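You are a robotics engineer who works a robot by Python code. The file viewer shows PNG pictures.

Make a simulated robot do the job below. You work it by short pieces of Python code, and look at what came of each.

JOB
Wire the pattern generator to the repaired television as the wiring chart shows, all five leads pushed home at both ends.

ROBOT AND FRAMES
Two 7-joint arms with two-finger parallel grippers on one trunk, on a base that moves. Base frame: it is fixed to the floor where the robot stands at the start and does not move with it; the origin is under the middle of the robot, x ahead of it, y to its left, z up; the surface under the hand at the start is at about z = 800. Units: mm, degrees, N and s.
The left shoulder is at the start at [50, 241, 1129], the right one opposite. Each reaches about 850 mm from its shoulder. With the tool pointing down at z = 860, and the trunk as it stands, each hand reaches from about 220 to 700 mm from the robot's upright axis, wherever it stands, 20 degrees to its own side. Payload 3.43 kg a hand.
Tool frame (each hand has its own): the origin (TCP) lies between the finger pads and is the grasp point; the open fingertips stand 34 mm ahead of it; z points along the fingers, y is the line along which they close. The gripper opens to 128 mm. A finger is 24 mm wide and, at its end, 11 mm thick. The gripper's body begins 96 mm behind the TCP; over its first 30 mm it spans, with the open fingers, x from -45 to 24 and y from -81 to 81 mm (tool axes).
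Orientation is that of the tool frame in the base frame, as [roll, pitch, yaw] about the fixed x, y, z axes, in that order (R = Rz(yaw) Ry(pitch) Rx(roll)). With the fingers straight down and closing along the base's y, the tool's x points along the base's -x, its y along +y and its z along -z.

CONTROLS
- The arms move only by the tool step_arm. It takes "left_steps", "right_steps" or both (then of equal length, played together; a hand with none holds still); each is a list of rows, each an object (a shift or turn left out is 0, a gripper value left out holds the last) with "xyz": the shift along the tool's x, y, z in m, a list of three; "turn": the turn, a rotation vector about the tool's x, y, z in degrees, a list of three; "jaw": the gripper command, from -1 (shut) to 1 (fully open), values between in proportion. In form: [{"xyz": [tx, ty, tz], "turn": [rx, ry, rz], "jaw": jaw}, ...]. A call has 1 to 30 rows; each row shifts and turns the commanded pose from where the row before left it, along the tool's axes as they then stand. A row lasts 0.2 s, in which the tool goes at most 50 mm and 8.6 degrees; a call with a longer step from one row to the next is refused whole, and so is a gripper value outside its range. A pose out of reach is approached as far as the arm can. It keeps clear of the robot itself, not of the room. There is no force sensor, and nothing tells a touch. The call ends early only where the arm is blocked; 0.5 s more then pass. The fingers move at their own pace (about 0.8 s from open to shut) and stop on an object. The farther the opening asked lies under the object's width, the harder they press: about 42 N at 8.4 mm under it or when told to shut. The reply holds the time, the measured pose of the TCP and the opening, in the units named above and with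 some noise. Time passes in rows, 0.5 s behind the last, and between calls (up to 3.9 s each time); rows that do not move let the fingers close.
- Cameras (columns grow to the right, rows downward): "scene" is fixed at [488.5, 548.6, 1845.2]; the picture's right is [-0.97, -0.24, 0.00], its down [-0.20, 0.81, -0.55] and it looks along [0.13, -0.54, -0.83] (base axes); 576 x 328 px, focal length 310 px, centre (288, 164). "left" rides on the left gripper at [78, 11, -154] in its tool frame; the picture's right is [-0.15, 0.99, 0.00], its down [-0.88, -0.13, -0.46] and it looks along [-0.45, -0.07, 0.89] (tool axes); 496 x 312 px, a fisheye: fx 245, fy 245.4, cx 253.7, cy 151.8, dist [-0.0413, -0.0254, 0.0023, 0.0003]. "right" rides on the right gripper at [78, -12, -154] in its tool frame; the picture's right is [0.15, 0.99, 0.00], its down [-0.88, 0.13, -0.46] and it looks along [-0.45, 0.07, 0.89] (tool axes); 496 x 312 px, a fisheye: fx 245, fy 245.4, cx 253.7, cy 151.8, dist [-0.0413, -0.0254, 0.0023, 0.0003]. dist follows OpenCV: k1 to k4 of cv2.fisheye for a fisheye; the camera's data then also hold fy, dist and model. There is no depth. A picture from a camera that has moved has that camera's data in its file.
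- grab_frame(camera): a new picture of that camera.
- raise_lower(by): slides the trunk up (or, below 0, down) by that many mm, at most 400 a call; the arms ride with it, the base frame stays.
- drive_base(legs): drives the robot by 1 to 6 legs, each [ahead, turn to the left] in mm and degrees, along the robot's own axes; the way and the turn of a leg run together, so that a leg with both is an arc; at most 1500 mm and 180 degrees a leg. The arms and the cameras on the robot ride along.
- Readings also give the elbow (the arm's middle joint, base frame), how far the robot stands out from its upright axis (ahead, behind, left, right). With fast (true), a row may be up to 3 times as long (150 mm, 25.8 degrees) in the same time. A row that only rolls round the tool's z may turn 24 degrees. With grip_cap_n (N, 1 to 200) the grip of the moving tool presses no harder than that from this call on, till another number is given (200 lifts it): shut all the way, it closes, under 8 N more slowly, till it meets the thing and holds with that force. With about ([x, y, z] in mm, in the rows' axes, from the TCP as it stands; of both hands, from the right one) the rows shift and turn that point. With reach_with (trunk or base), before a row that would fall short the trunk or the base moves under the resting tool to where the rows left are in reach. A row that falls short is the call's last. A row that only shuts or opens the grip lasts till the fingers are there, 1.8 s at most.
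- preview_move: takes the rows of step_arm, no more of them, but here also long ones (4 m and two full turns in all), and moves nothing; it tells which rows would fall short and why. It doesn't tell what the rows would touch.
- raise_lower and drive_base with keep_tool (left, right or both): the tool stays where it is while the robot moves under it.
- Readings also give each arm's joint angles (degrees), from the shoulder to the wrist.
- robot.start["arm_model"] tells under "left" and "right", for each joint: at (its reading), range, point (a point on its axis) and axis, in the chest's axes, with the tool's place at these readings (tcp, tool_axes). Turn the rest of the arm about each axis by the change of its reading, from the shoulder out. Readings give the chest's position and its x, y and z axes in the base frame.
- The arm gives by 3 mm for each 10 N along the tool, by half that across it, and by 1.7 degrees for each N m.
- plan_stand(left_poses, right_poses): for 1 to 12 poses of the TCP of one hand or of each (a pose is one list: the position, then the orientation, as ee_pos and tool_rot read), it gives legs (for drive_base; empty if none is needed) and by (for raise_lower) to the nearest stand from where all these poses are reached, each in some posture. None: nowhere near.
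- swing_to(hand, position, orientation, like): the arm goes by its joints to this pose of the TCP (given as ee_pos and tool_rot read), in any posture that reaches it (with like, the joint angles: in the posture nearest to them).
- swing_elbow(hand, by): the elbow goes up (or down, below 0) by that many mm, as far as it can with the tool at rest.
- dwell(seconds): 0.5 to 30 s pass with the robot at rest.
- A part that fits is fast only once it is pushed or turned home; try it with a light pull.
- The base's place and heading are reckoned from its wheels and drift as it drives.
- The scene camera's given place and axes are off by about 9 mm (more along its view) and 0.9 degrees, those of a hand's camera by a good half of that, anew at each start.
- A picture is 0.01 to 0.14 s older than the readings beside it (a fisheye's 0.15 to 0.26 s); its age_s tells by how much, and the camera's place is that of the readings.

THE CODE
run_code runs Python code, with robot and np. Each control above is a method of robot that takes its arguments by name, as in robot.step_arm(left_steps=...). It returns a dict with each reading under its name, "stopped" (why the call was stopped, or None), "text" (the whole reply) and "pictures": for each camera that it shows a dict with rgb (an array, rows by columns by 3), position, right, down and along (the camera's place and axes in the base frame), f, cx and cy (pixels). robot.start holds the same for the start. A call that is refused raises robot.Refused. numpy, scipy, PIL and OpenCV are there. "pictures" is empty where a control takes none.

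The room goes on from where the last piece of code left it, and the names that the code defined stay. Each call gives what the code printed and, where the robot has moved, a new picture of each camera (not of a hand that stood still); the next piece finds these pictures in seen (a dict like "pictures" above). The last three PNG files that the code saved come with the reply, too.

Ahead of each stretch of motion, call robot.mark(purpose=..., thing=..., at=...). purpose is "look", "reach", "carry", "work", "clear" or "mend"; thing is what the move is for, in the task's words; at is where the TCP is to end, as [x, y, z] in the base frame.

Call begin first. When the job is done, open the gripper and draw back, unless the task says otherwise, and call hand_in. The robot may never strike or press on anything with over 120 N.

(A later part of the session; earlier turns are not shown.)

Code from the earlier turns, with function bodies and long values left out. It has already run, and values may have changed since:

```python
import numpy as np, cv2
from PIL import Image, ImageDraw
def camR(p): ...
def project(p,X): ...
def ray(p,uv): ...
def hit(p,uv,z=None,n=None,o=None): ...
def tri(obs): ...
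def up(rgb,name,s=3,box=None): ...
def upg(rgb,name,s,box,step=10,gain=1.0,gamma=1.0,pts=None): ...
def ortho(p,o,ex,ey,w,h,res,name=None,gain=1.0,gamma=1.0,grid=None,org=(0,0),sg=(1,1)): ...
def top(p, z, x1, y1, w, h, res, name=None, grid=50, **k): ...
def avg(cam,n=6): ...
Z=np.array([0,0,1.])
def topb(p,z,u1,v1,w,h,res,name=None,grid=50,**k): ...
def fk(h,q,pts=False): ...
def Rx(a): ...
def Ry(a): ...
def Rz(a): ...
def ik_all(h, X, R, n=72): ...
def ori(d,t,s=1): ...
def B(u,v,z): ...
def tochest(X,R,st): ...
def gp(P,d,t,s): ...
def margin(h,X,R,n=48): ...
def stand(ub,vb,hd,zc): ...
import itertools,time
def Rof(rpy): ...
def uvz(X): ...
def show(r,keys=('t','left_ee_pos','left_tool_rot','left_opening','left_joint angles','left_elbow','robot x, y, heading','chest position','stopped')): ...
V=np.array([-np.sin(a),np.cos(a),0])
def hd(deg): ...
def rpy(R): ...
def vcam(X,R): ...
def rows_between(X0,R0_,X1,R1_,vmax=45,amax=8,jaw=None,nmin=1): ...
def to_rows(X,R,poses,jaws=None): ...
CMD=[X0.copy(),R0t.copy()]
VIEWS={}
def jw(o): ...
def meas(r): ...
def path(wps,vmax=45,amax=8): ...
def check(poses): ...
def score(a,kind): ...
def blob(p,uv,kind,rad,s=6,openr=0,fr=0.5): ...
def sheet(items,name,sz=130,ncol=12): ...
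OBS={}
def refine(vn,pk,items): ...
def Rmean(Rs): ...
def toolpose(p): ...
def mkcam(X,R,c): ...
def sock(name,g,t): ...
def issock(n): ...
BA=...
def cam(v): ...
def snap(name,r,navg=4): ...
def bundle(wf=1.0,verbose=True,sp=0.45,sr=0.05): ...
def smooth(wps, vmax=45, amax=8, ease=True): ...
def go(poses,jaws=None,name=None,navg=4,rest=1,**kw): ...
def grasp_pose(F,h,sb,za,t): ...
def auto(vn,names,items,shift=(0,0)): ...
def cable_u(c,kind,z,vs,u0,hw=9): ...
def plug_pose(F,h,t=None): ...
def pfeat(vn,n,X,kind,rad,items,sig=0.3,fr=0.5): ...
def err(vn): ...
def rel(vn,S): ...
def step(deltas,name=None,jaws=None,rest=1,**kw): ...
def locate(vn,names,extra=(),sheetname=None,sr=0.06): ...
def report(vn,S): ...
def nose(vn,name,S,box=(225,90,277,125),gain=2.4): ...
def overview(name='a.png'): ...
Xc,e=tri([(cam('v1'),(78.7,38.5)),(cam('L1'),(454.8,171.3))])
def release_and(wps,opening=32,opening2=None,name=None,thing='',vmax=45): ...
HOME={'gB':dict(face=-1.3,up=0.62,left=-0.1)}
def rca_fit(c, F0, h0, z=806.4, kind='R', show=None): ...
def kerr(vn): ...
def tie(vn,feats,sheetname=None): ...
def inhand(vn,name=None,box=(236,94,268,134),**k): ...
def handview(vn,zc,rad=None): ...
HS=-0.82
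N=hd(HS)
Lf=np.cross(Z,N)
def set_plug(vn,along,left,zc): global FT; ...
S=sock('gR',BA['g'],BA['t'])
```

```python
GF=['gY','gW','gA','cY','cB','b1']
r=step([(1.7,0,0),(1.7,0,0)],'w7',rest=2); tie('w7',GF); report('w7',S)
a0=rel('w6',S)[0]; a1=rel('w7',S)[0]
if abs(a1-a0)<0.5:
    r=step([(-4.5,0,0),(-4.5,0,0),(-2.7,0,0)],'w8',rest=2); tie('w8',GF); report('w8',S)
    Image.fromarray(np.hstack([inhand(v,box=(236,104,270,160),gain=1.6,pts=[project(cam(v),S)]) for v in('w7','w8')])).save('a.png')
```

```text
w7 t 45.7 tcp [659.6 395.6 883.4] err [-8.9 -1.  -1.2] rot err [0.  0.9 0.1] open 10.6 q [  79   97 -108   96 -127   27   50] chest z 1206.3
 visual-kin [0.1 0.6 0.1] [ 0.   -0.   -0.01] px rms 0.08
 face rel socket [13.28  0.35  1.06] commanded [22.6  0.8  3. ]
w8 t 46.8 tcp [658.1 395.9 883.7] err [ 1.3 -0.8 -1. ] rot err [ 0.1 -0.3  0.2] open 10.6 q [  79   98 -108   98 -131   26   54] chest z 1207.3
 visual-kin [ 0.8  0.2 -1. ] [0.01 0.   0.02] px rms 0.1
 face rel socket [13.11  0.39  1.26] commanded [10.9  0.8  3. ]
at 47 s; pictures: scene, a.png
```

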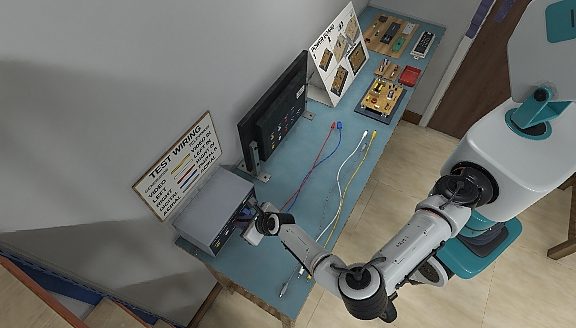

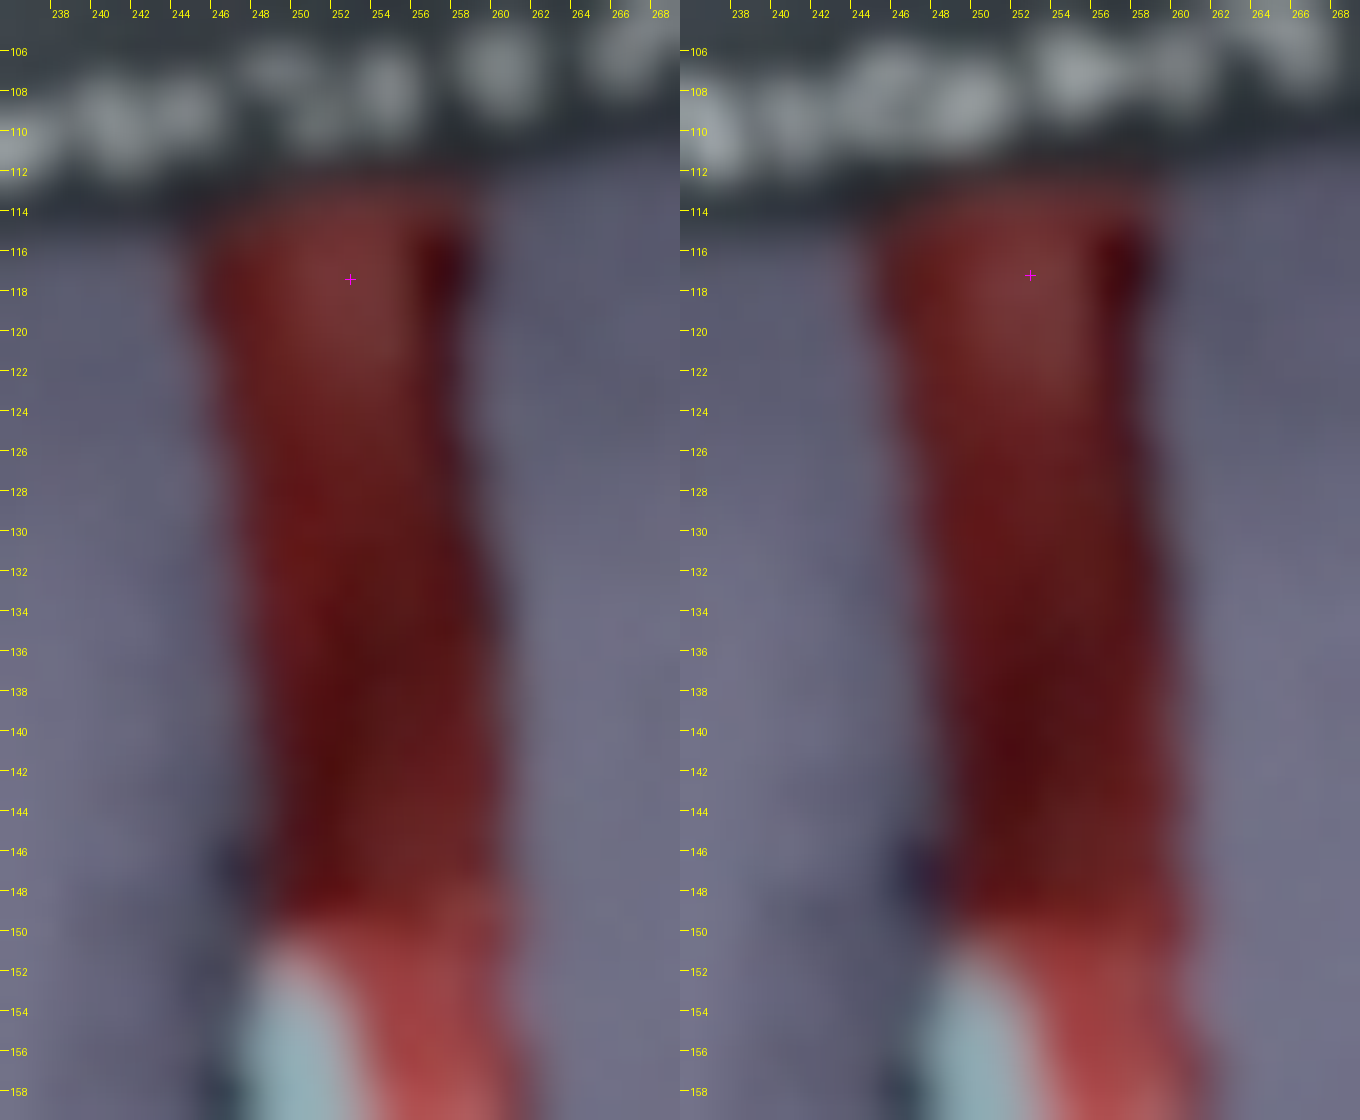

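```python
HOME['gR']=dict(tip=13.2,up=1.3,left=0.3)
Rn,Sn=overview()
topb(Rn,805,660,-130,200,140,0.2,'b.png',grid=20)
```

```text
at 47 s; pictures: a.png, b.png
```

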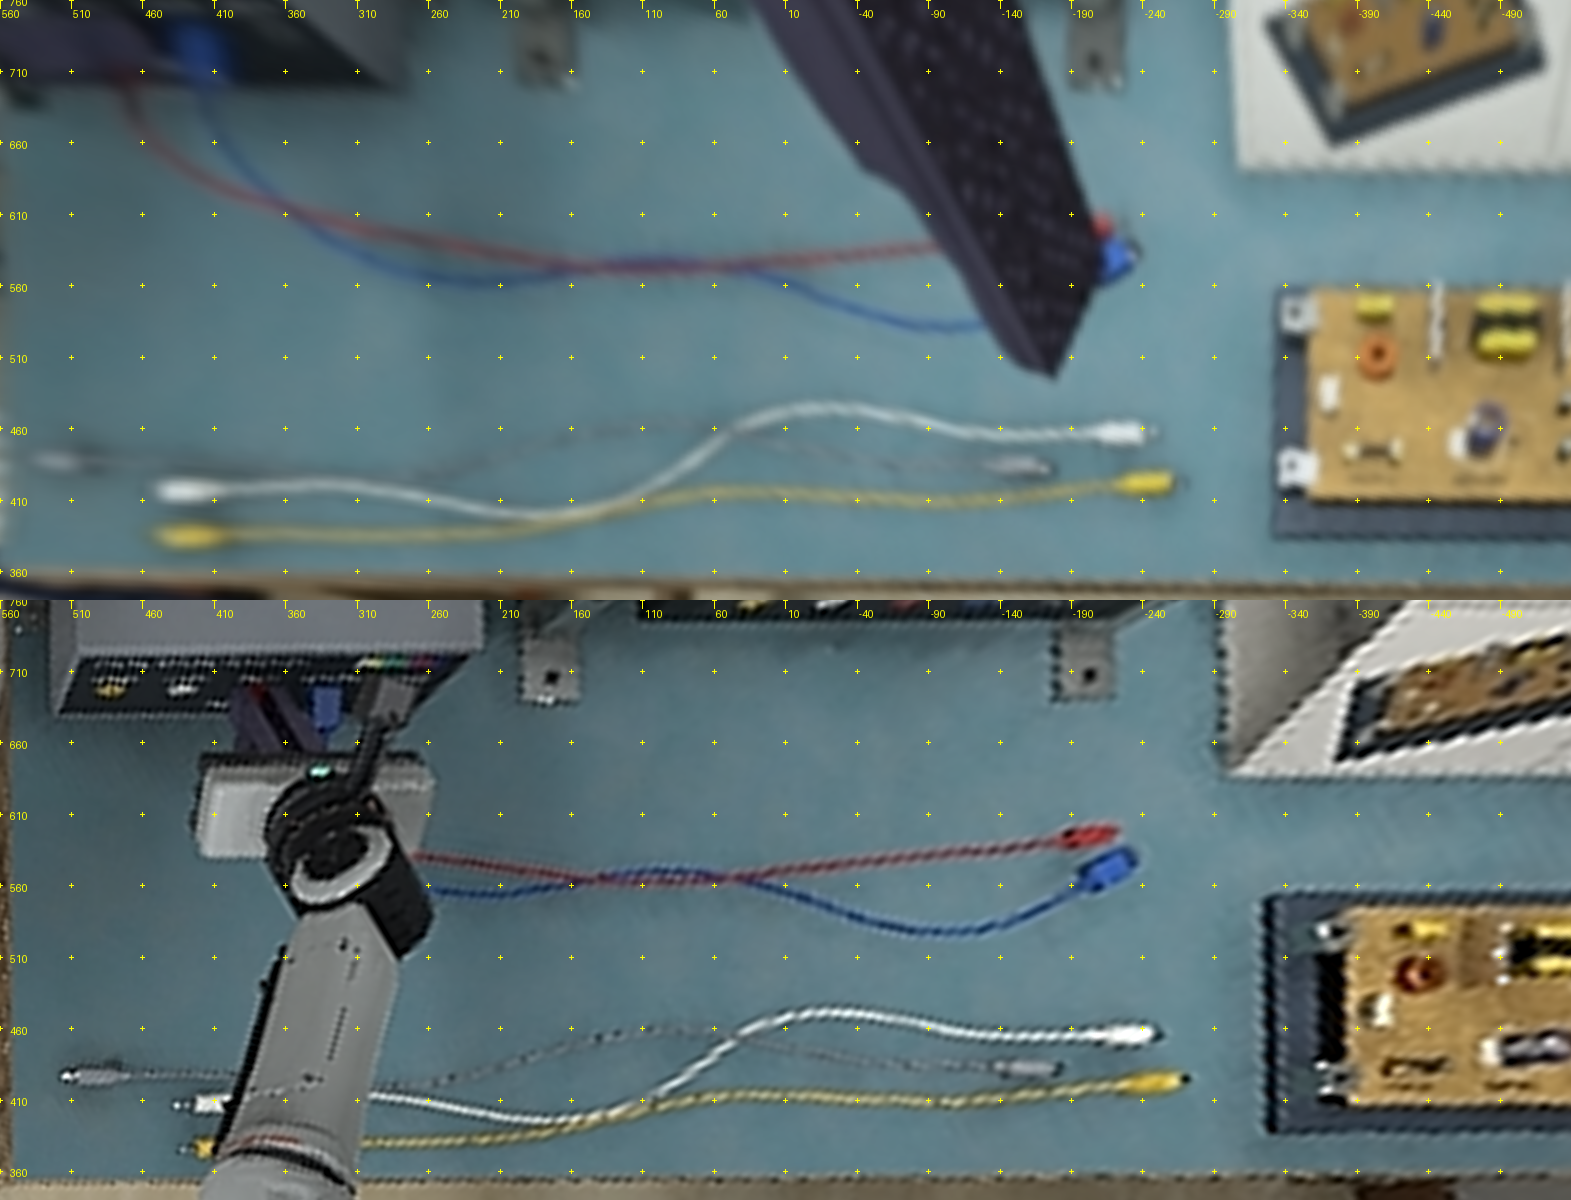

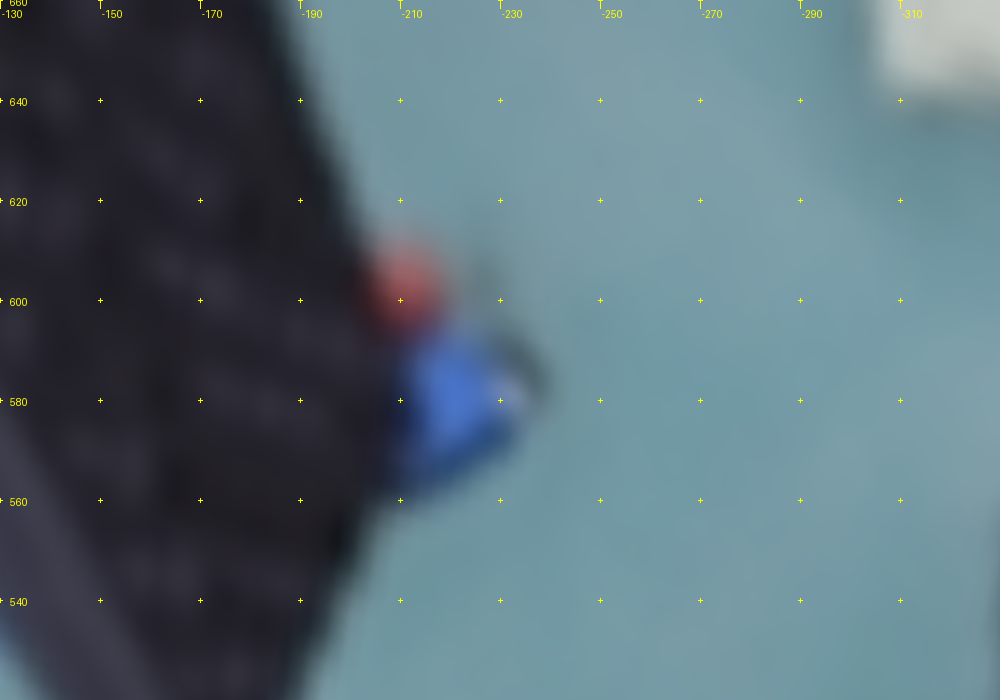

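```python
def release(opening,thing):
    robot.mark(purpose='clear',thing=thing,at=(CMD[0]-N*18+Z*35).round().tolist())
    X,R=CMD; X1=X+N*2.0
    go([(X1,R)],[jw(opening)]); return X1,R
X1,R1_=release(24,'red plug in generator RIGHT')
robot.mark(purpose='reach',thing='red lead, television end',at=B(598,-182,835).round().tolist())
poses=smooth([(X1-N*20+Z*40,R1_),(B(605,190,995),ori(hd(-35),45))])
if check(poses):
    r=go(poses,None,'x1',rest=2)
    up(VIEWS['x1']['rgb'],'a.png',3)
    ortho(cam('x1'),Xc+hd(89.1)*150+Z*110,-hd(89.1),-Z,320,170,0.25,'b.png')
```

```text
None t 47.6 tcp [658.6 395.3 884.6] err [-0.2 -1.4 -0. ] rot err [-0.1  0.1  0.2] open 23.6 q [  79   98 -108   98 -130   27   53] chest z 1206.5
x1 t 49.7 tcp [607.  187.6 993.4] err [ 2.  -2.4 -1.6] rot err [-0.2  0.   0. ] open 23.6 q [  81   98  -91  120 -108   37   21] chest z 1206.4
at 50 s; pictures: scene, left, a.png, b.png
```

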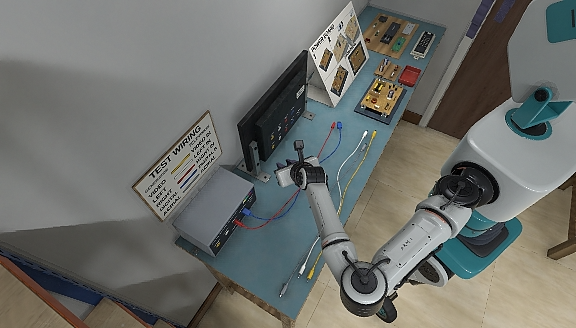

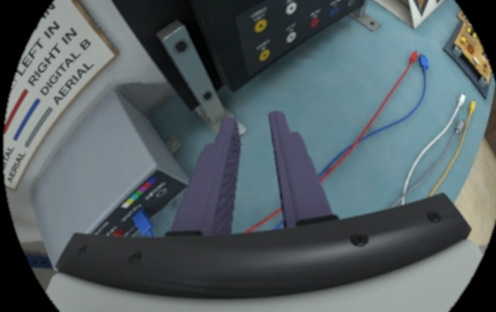

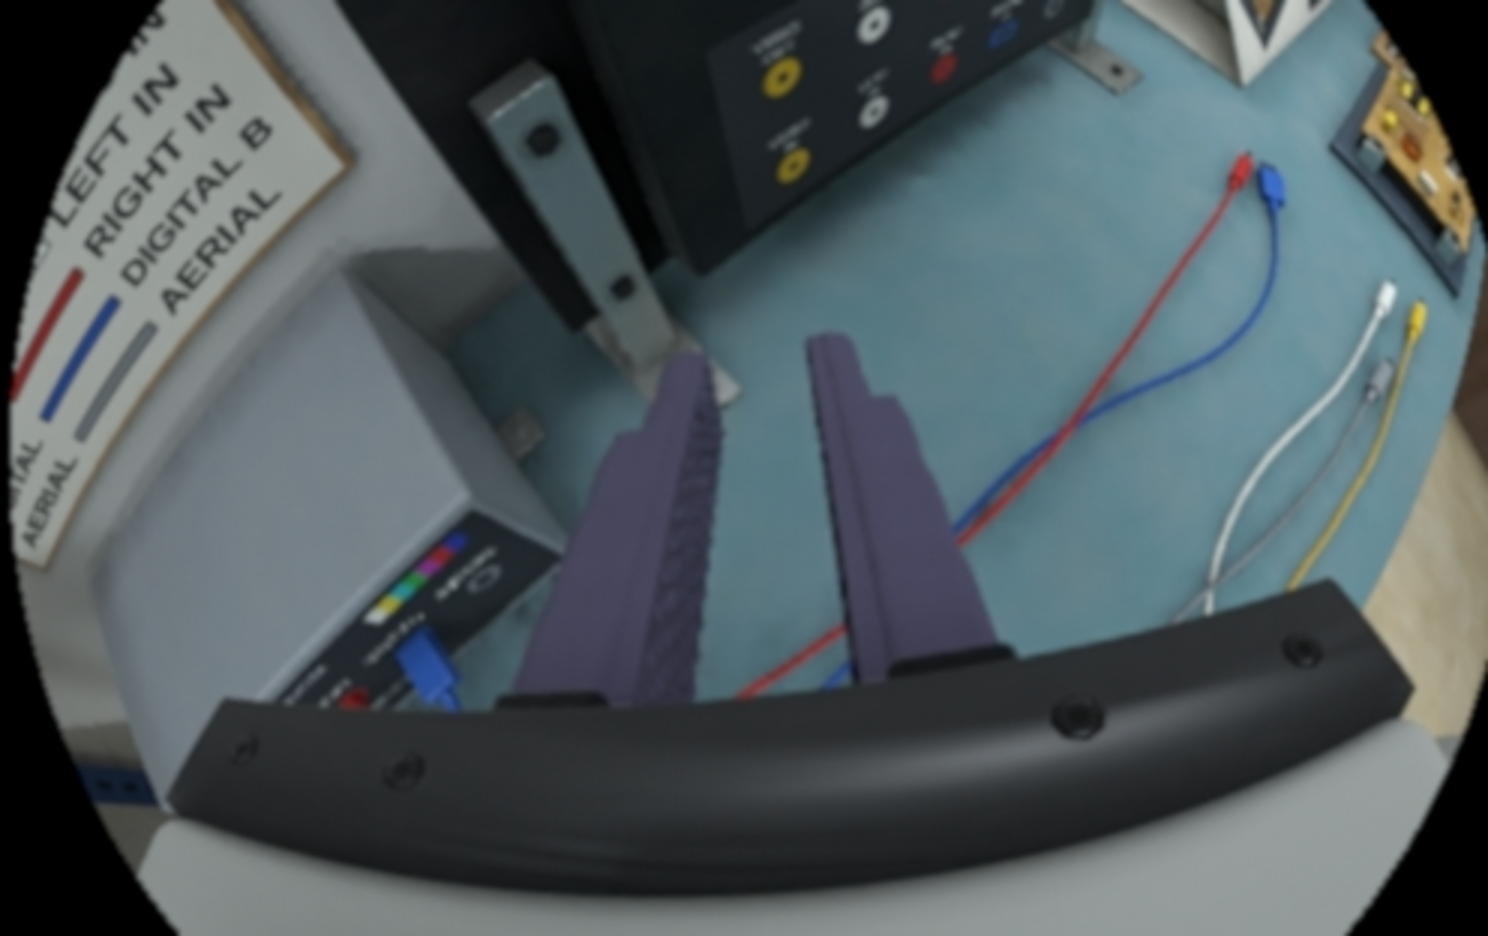

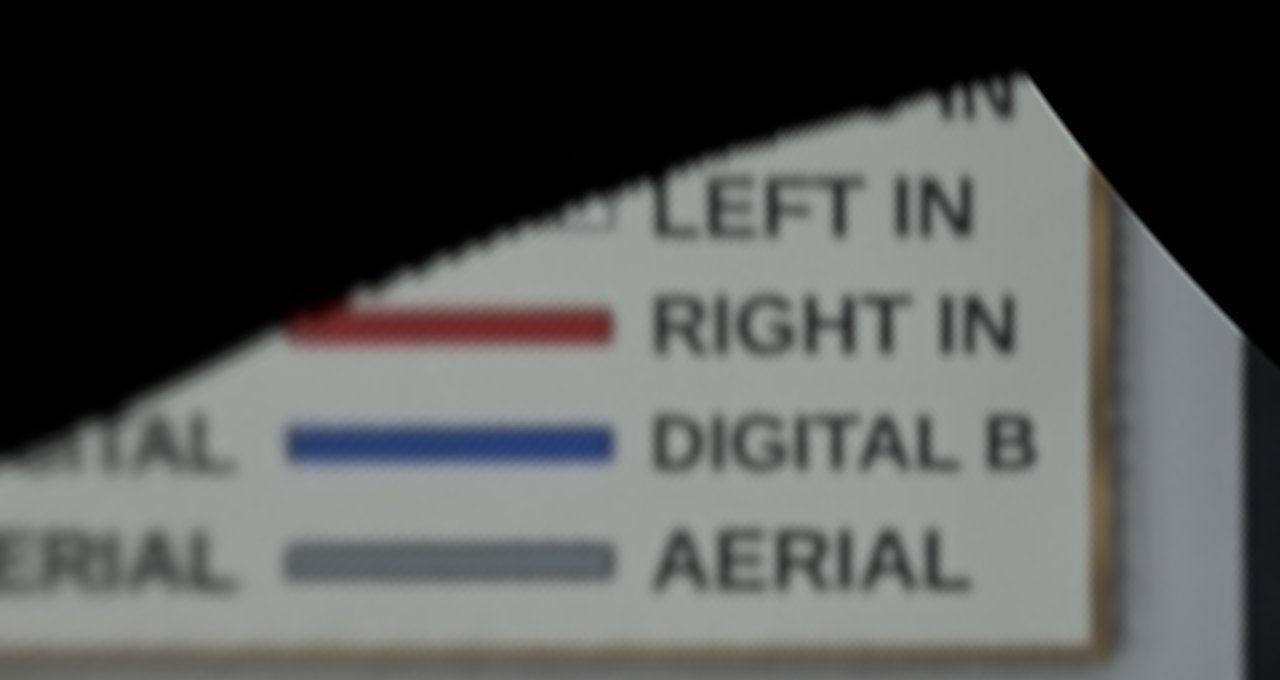

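```python
tie('x1',['tY','tYu','tW','tWu','tR','tB','s1u','s1l','b2','gA','cY','cB'],'b.png')
topb(cam('x1'),806,630,-160,90,90,0.1,'a.png',grid=10,gamma=0.8)
```

```text
visual-kin [-0.4  1.5  1.4] [-0.05  0.05  0.01] px rms 0.59
at 50 s; pictures: b.png, a.png
```

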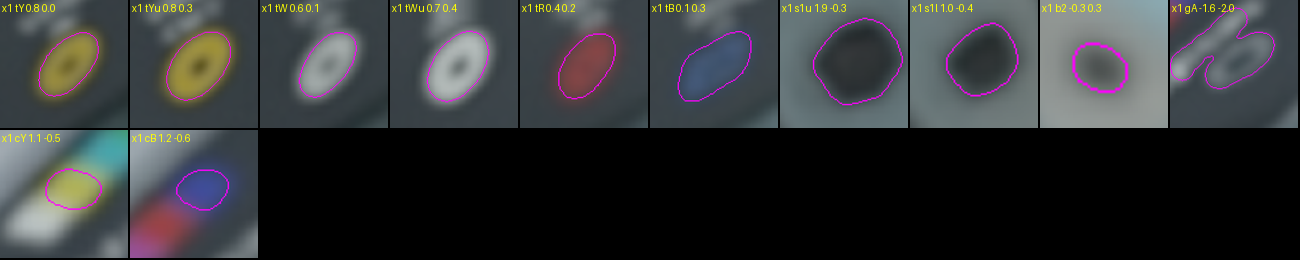

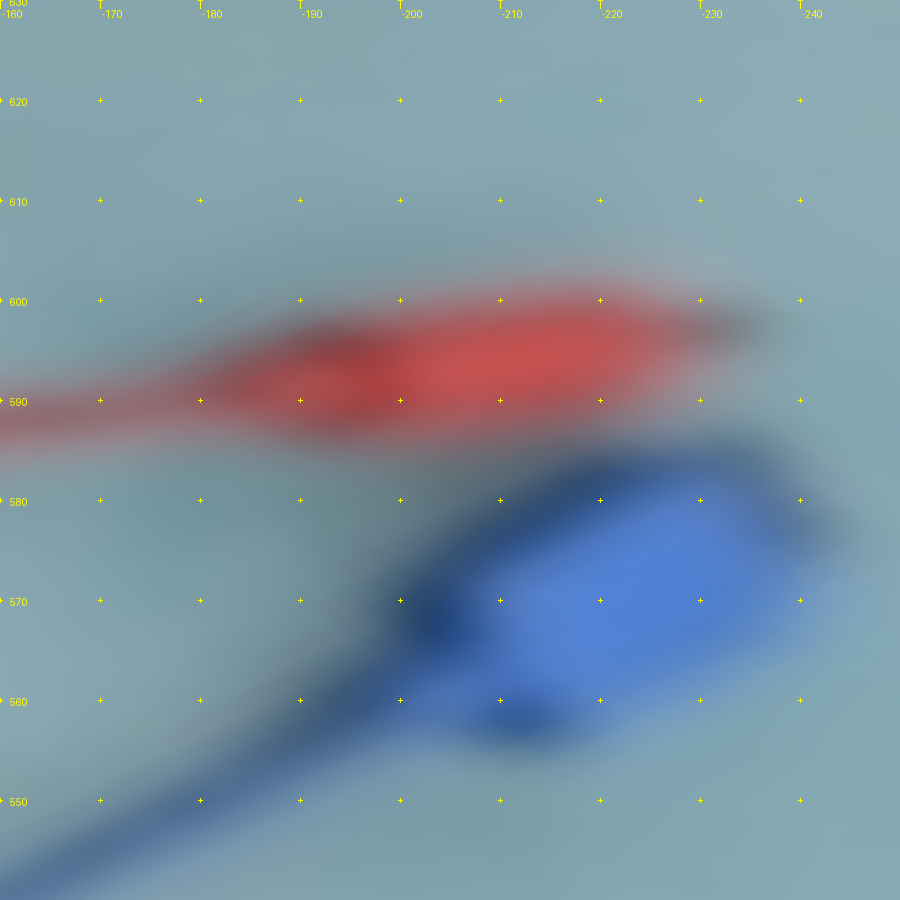

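```python
del OBS[('x1','gA')]; locate('x1',[])
Xg,Rg=grasp_pose(B(595.5,-222,0),-83,21.3,801.2,42)
poses=smooth([(Xg+Z*60+V*20,Rg),(Xg+Z*22,Rg)])
if check(poses):
    r=go(poses,None,'x2',rest=2)
    up(VIEWS['x2']['rgb'],'a.png',3)
    topb(cam('x2'),806,630,-160,90,90,0.1,'b.png',grid=10,gamma=0.8)
```

```text
visual-kin [-0.2  1.5  1.4] [-0.05  0.03 -0.02] px rms 0.13
x2 t 52.4 tcp [ 590.4 -188.2  855.4] err [-0.8 -1.  -1.1] rot err [-0.2  0.   0.2] open 23.6 q [ 72  32 -94  73 -82  33 -28] chest z 1209.9
at 52 s; pictures: scene, left, a.png, b.png
```

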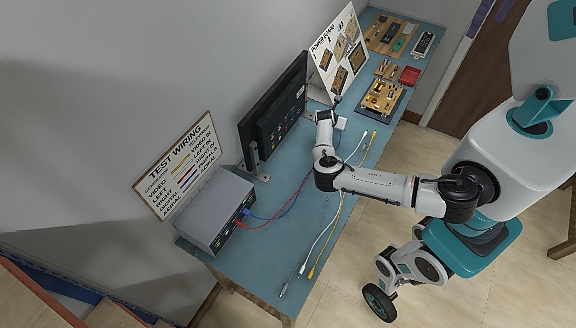

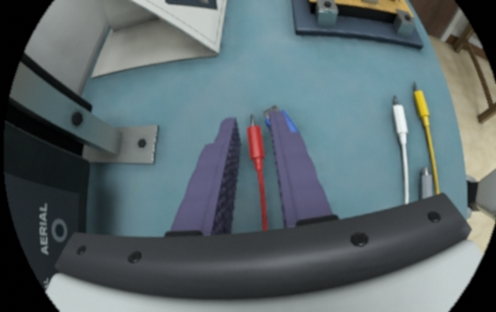

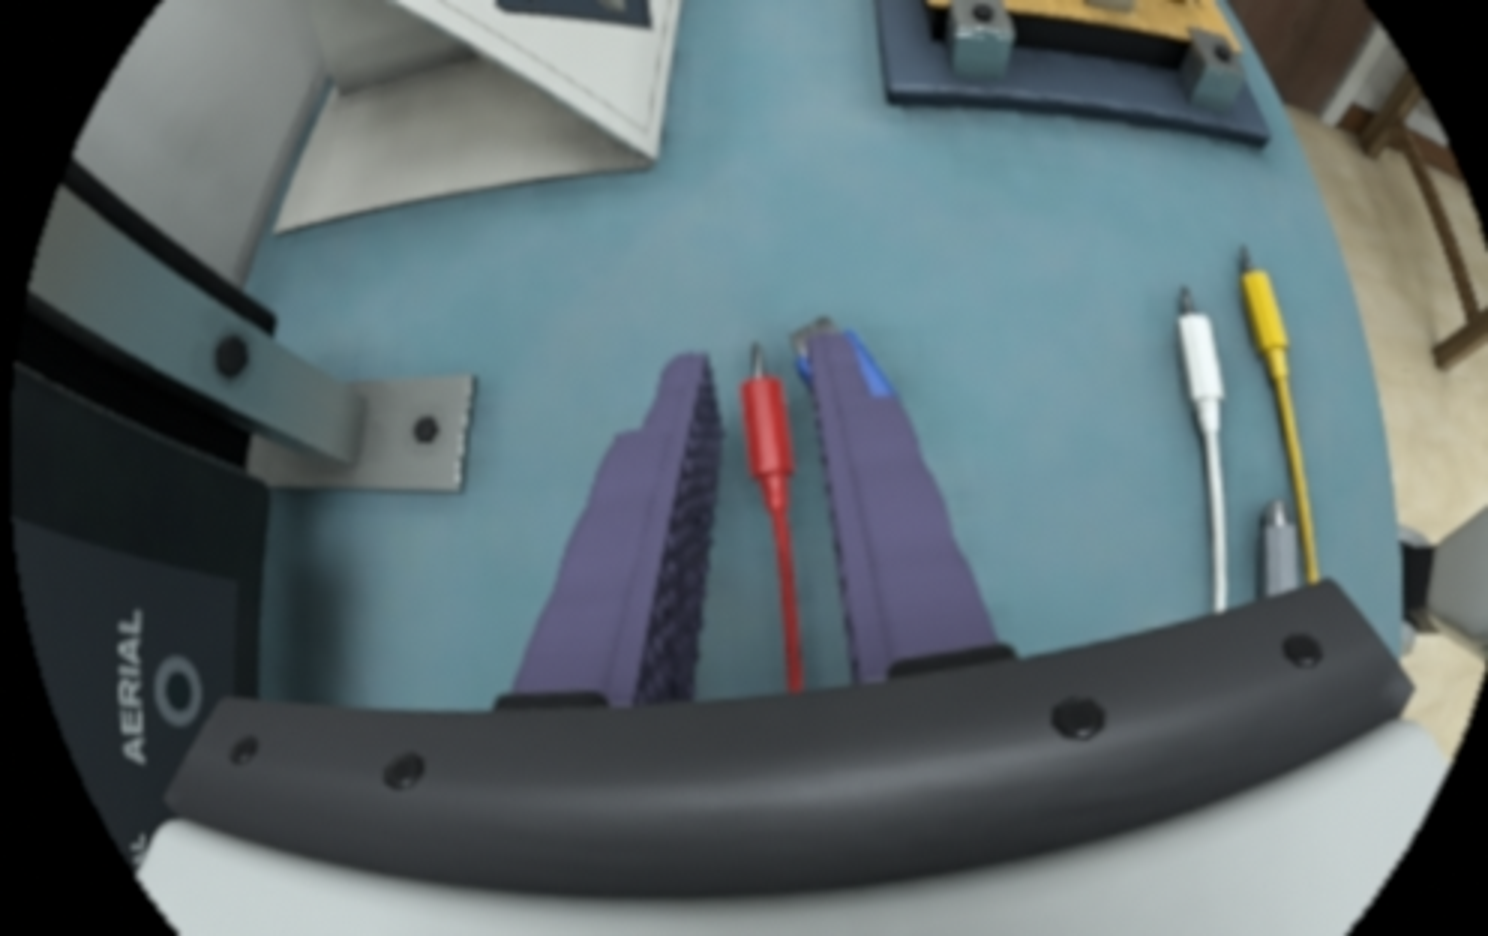

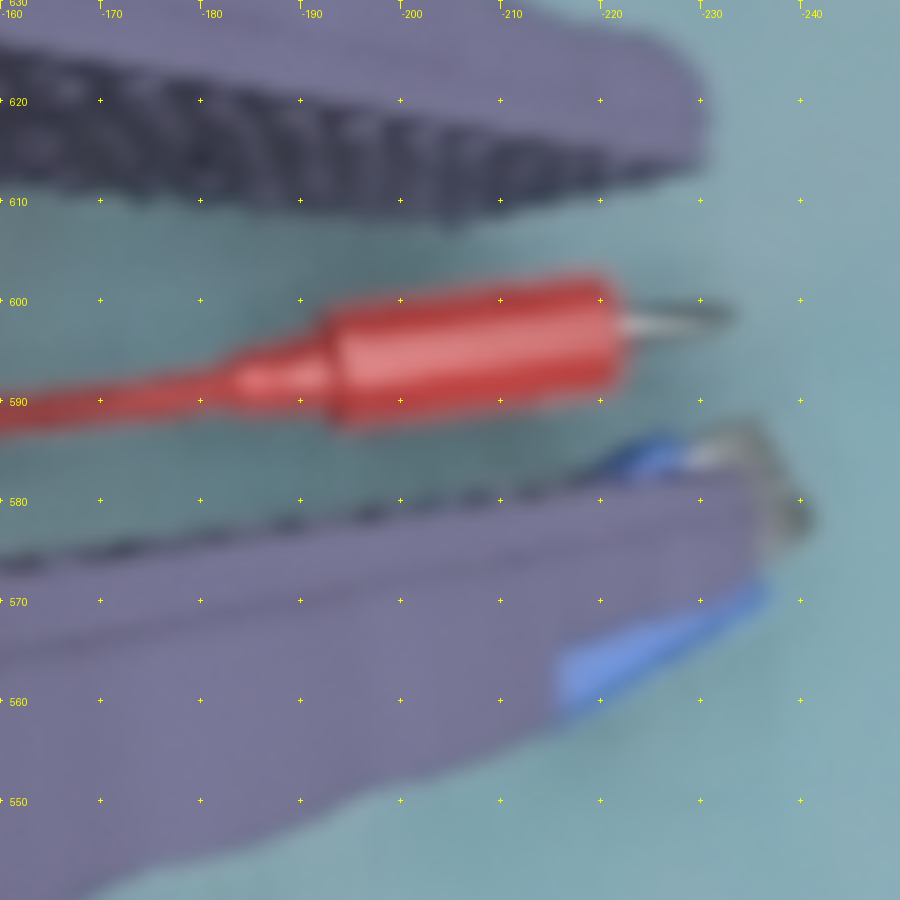

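```python
tie('x2',['b2','s2l','tA'],'b.png')
d_=VIEWS['x2']['tool2'][0]-VIEWS['x2']['tool'][0]
Xg,Rg=grasp_pose(B(597.1+0.7,-221,0),-82.5,21.0,801.2,42)
Xg=Xg-kerr('x2')*0.8
poses=smooth([(Xg+Z*13,Rg),(Xg,Rg)],vmax=8)
r=go(poses+[poses[-1]],[jw(17.5)]+[None]*(len(poses)-1)+[-1.0],'x3',rest=1)
tie('x3',['b2','s2l','tA'])
im,o,d,l=handview('x3',806); Image.fromarray(np.hstack([np.array(im)[:800],inhand('x3')])).save('a.png')
```

```text
visual-kin [-0.3  0.3  1.7] [ 0.01 -0.   -0.  ] px rms 0.15
x3 t 54.6 tcp [ 594.4 -185.8  834.7] err [ 0.5 -0.2 -0.7] rot err [-0.   0.1  0.2] open 10.8 q [ 69  31 -93  70 -81  32 -30] chest z 1209.9
 visual-kin [-0.3  0.1  0.5] [-0.02  0.    0.01] px rms 0.18
at 55 s; pictures: scene, left, b.png, a.png
```

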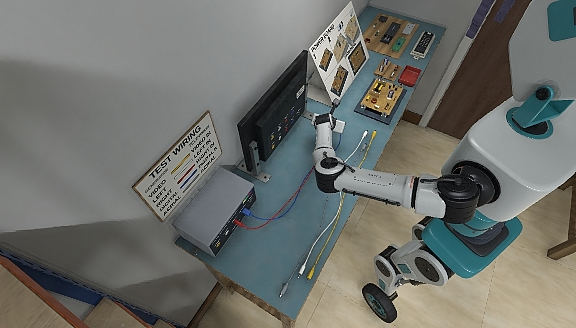

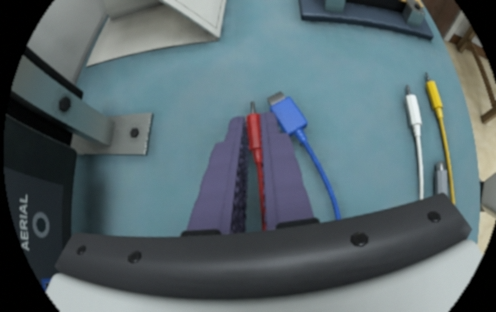

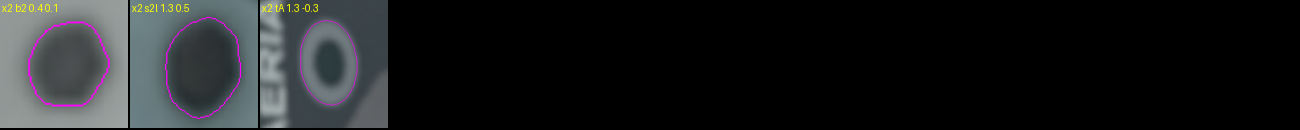

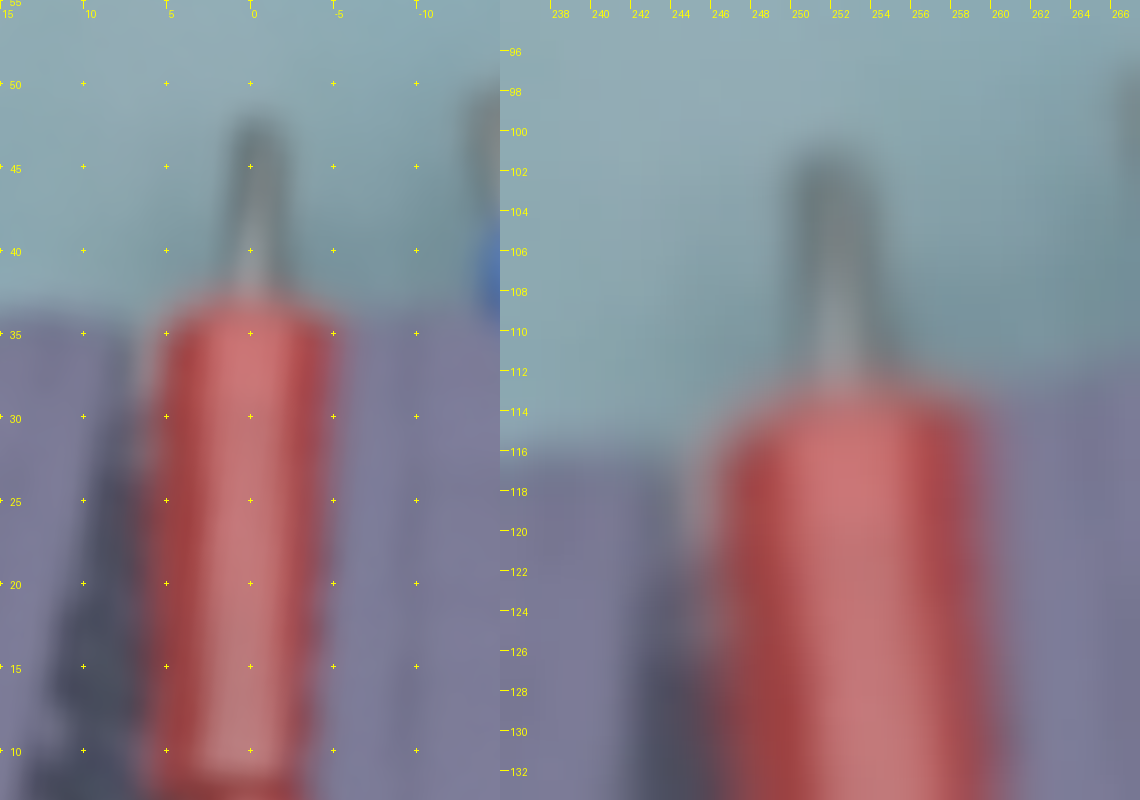

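```python
Pw=set_plug('x3',48.3,-0.5,806.0)
S=sock('tR',BA['g'],BA['t'])
robot.mark(purpose='carry',thing='red lead to television RIGHT IN',at=plug_pose(S-N*5,HS)[0].round().tolist())
poses=smooth([plug_pose(Pw+Z*40+V*5,-80),plug_pose(B(650,-80,897),-30),plug_pose(S-N*60+Z*2,HS+1),plug_pose(S-N*45+Z*2,HS+1)],vmax=35)
if check(poses):
    r=go(poses,None,'x4',rest=2); tie('x4',['tY','tW','tR','tB','tA','tYu','tWu','tRu','tBu','b2'],'b.png'); report('x4',S)
    up(VIEWS['x4']['rgb'],'c.png',3)
    Image.fromarray(np.hstack([inhand('x3'),inhand('x4')])).save('a.png')
```

```text
tip [ 600.1 -233.6  806. ] in tool [16.34  0.47 54.02]
x4 t 57.9 tcp [632.2 -17.9 924.7] err [-0.9  0.8 -0.4] rot err [-0.2 -0.1  0. ] open 10.8 q [  76   43  -91  104 -146   82   94] chest z 1207.6
 visual-kin [-1.   0.2  0.9] [ 0.02 -0.01 -0.05] px rms 0.08
 face rel socket [-46.88   0.88   2.55] commanded [-45.  -0.   2.]
at 58 s; pictures: scene, left, b.png, c.png, a.png
```

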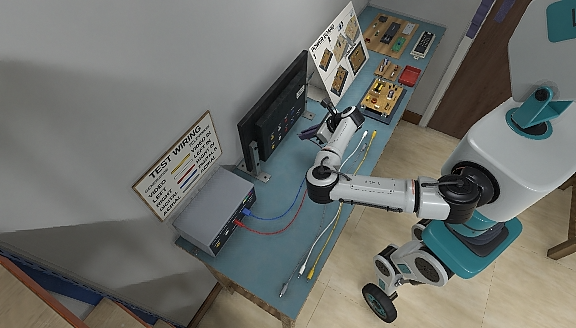

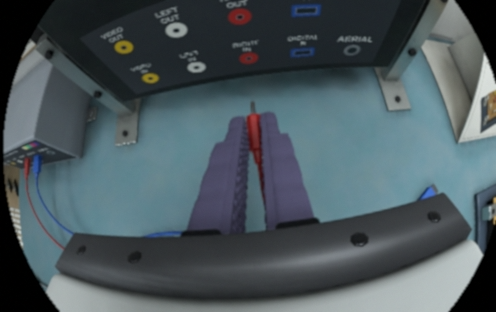

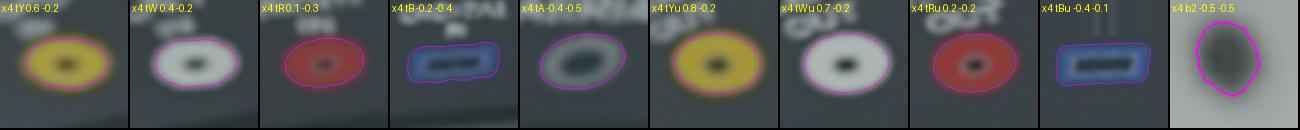

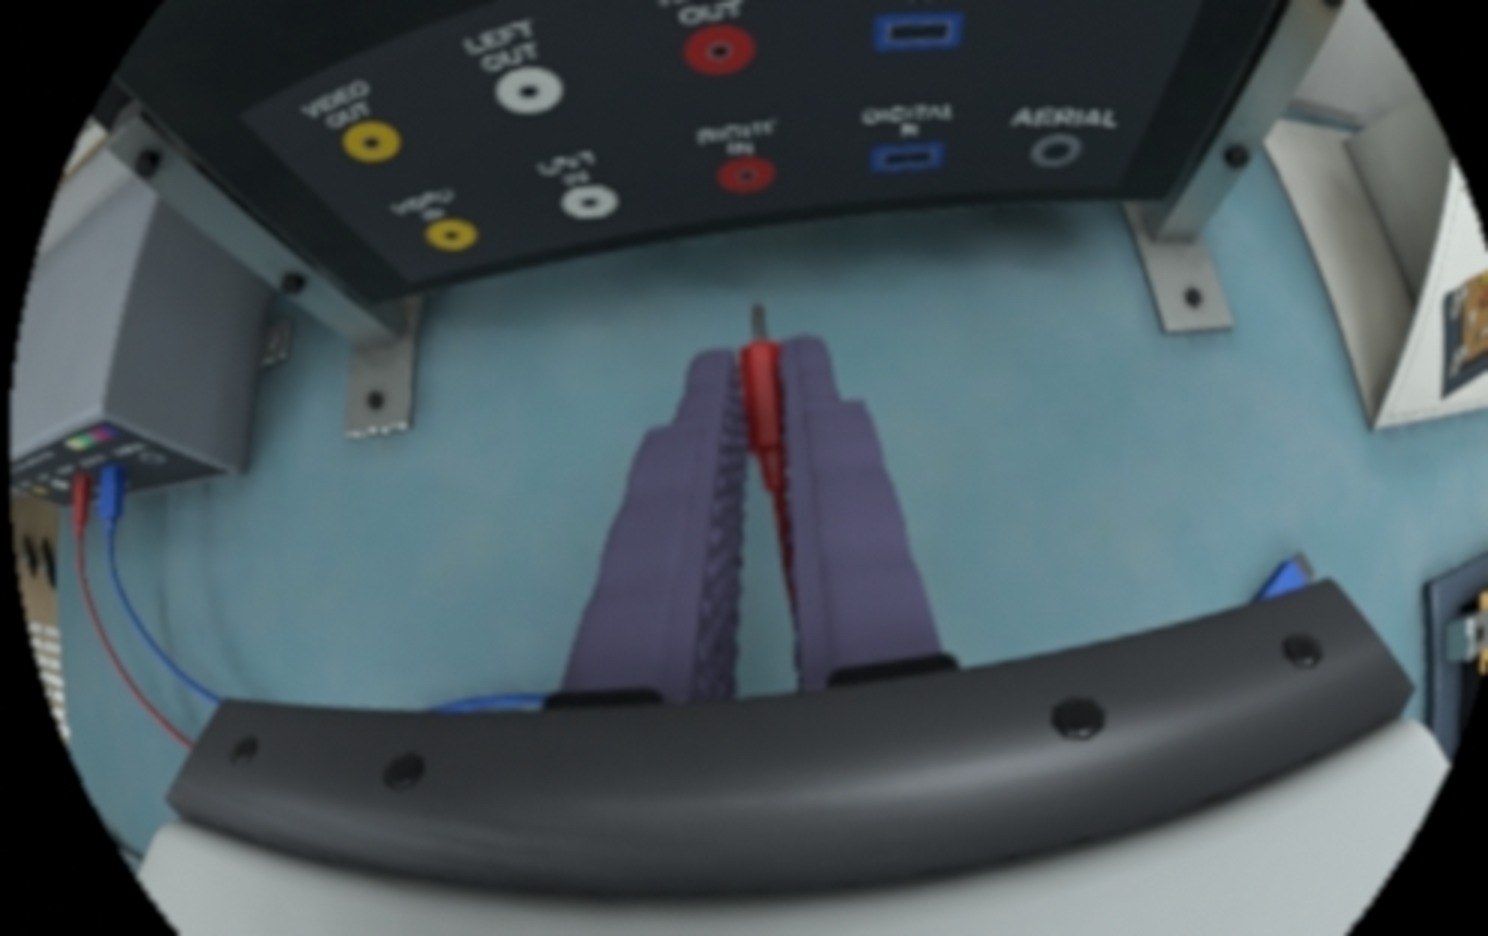

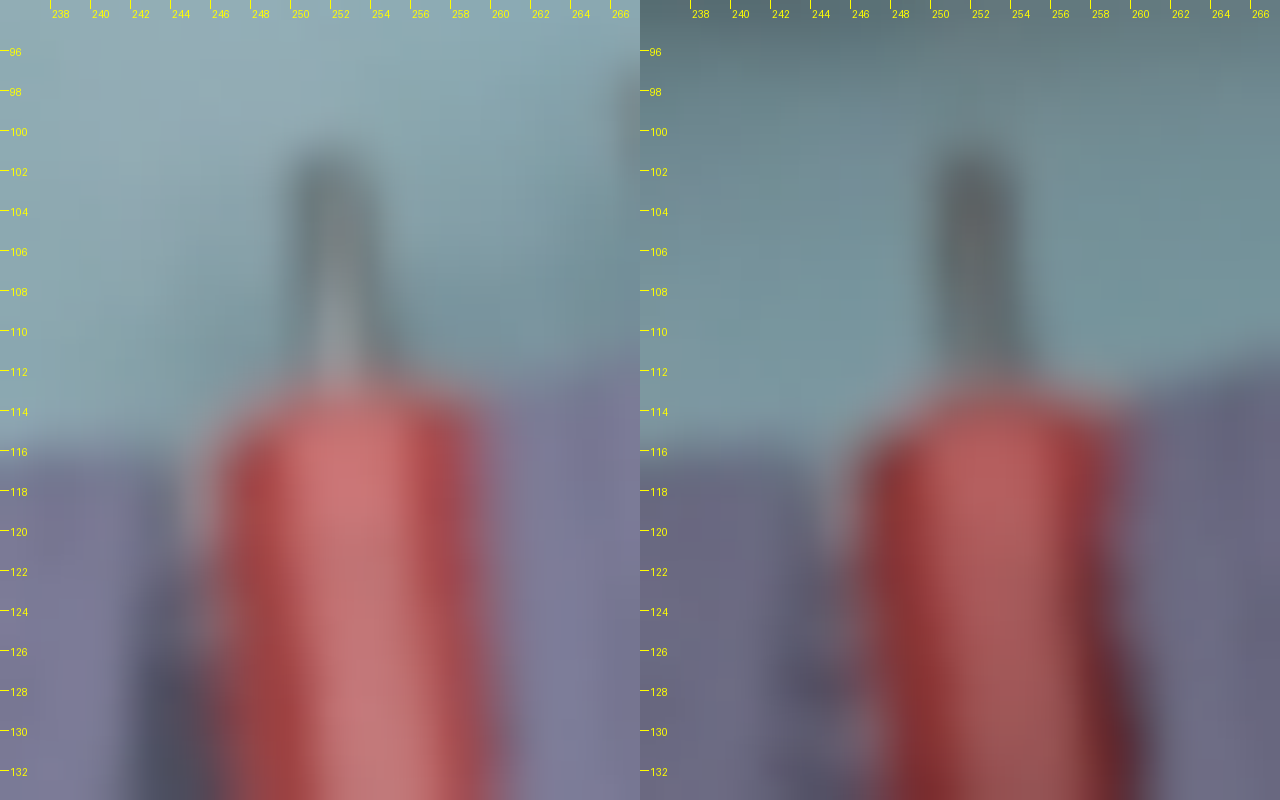

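```python
tie('x4',['b1','s1l','s1u','s2l'],'b.png')
for v in('w4','w5','w6','w7','w8','v8','v12'):
    for k in list(OBS):
        if k[0]==v: del OBS[k]
t0=time.time(); bundle(1,1); print(time.time()-t0)
S=sock('tR',BA['g'],BA['t'])
a=ortho(cam('x4'),S+Lf*130+Z*85,-Lf,-Z,260,105,0.17,None,gamma=0.7); b=ortho(cam('v1'),S+Lf*130+Z*85,-Lf,-Z,260,105,0.17,None,gamma=0.7)
Image.fromarray(np.vstack([a,b])).save('a.png')
```

```text
visual-kin [-0.9  0.3  0.8] [-0.02 -0.02 -0.09] px rms 0.11
cost 49.9 n 402
c [-10.47, -0.4, 12.22, 0.3, 0.2, 0.51] +- [0.72, 0.19, 0.72, 0.05, 0.06, 0.05]
g [692.54, 395.96, 852.69, -0.79, 48.15] +- [0.34, 0.31, 1.02, 0.07, 0.12]
t [726.49, -19.89, 893.3, -0.78, 49.96, 54.93] +- [0.36, 0.23, 0.98, 0.08, 0.07, 0.15]
f [33.73, 11.21, -0.16, 0.69] +- [0.61, 0.15, 0.45, 0.23]
{'b1': [714.3, 170.4, 804.2], 'b2': [708.7, -209.4, 805.1], 'cB': [690.9, 287.3, 896.0], 'cY': [691.4, 327.9, 896.2], 'pB1': [570.6, 277.0, 808.1], 'pB2': [585.3, -382.1, 806.9], 's1l': [741.2, 169.8, 877.8], 's1u': [741.8, 169.8, 977.3], 's2l': [735.9, -209.8, 877.9]}
v15 [ 0.54 -0.42 -0.63  0.01  0.   -0.04]
w1 [-0.57  0.38  3.06  0.01 -0.12  0.1 ]
w2 [-0.1   0.08 -0.33  0.01 -0.01 -0.01]
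w3 [ 0.3  -0.23  0.67  0.   -0.   -0.  ]
x1 [ 0.29  0.65  0.56  0.   -0.    0.02]
x2 [ 0.12 -0.04  0.77  0.01 -0.01 -0.01]
x3 [-0.06 -0.09 -0.16 -0.    0.    0.  ]
x4 [-0.21  0.03 -0.17  0.   -0.01 -0.02]
2.497076988220215
at 58 s; pictures: b.png, a.png
```

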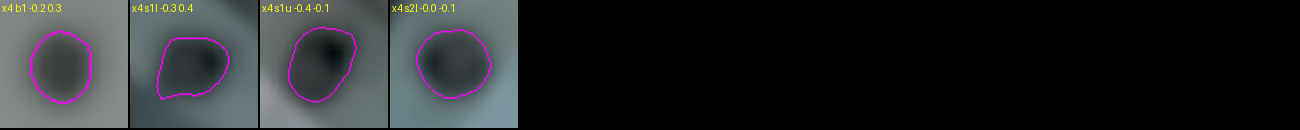

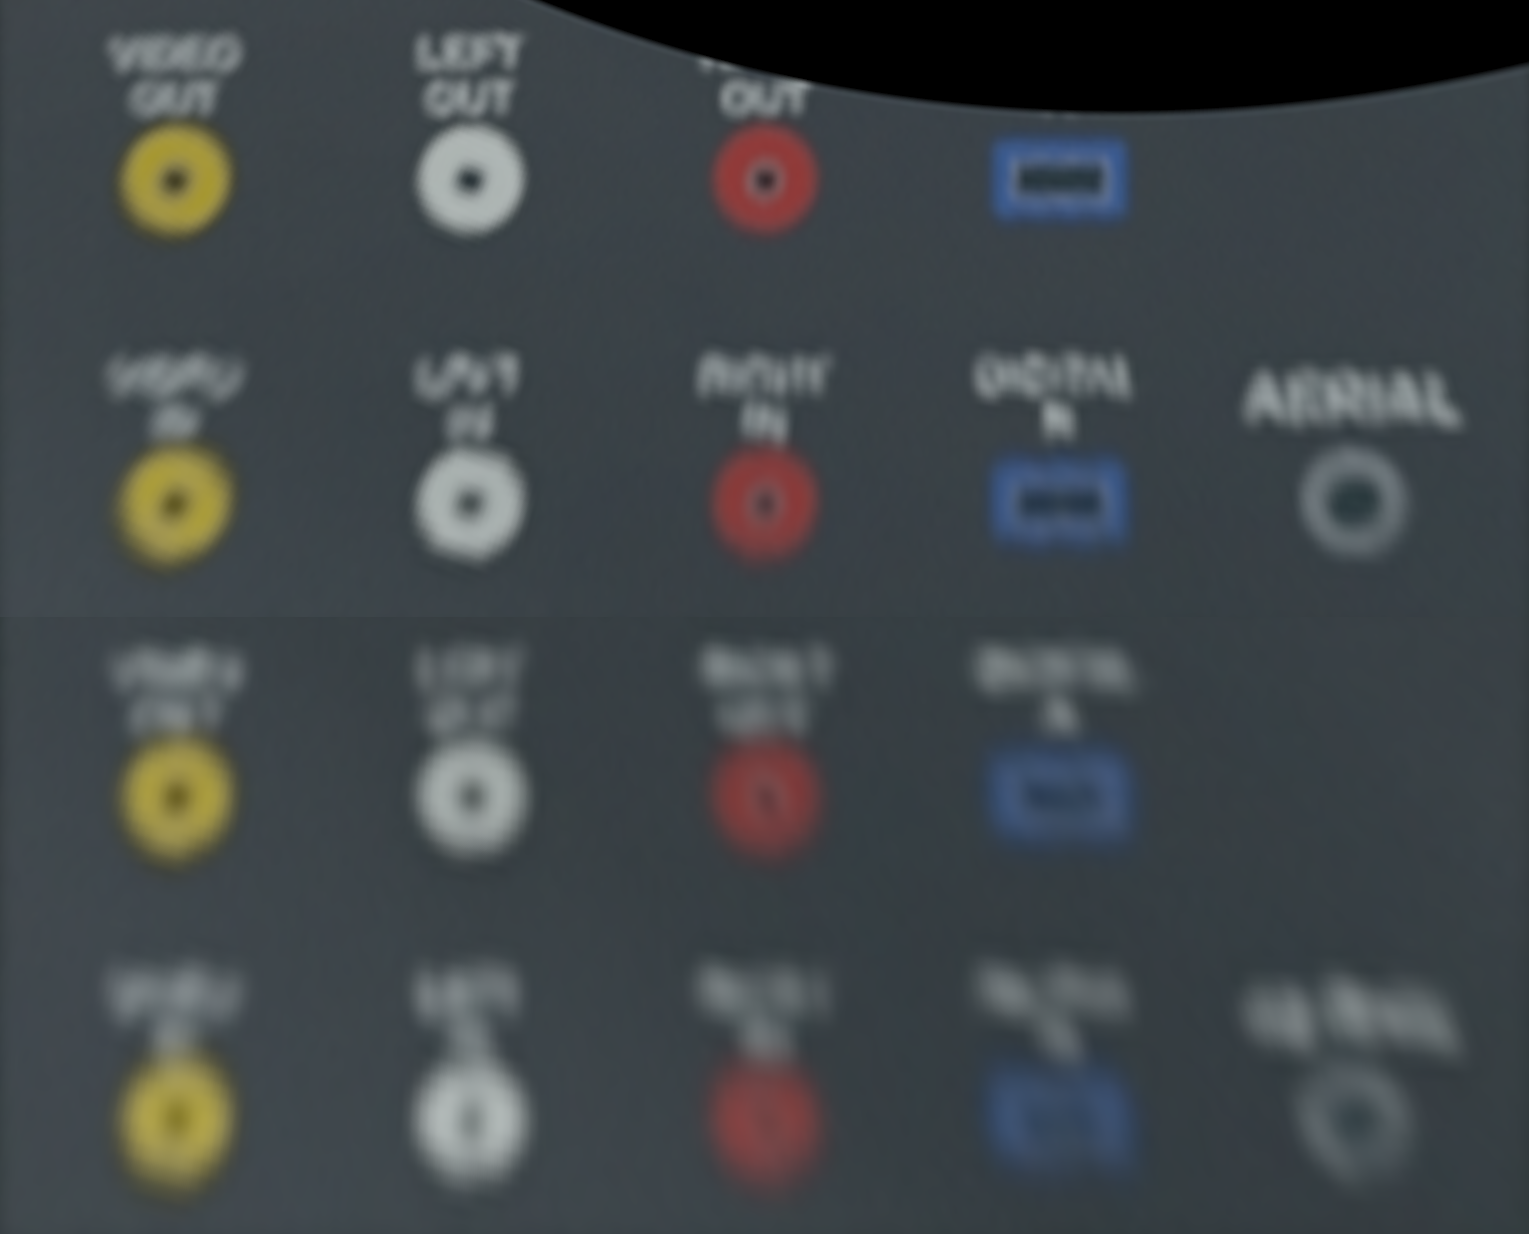

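```python
def tip_from_px(vn,uv,zc,dz=0):
    Xt,Rt=VIEWS[vn].get('tool2',VIEWS[vn]['tool']); Pw=hit(cam(vn),uv,z=zc+dz); Pw[2]=zc; return Rt.T@(Pw-Xt)
HS=-0.79; N=hd(HS); Lf=np.cross(Z,N)
FT=tip_from_px('v5',(252.2,113.2),805.0,5); print(FT); report('v15',sock('gB',BA['g'],BA['t']))
FT=tip_from_px('w2',(251.0,101.6),806.0); print(FT); tie('w8',GF); report('w8',sock('gR',BA['g'],BA['t'])); tie('w6',GF); report('w6',sock('gR',BA['g'],BA['t']))
FT=tip_from_px('x3',(252.0,100.3),806.0); print(FT); report('x4',S)
TF=['tY','tW','tB','tA','tYu','tWu','tBu','b1','b2']
```

```text
[ 6.12366925 -0.07291025 44.542685  ]
 face rel socket [-1.74 -0.16  1.35] commanded [-3.73 -0.05  1.35]
[15.85645158 -0.17875511 52.20836997]
 visual-kin [ 0.9  0.2 -1. ] [0.01 0.   0.01] px rms 0.09
 face rel socket [13.23 -0.01  2.04] commanded [10.97  0.42  3.76]
 visual-kin [ 0.6  0.3 -0.3] [ 0.01 -0.    0.  ] px rms 0.08
 face rel socket [13.32 -0.18  2.13] commanded [19.27  0.42  3.76]
[16.53949441  0.74137964 53.29175916]
 face rel socket [-46.57   0.59   2.73] commanded [-45.51  -0.12   3.23]
at 58 s; pictures: none, as the robot has not moved
```

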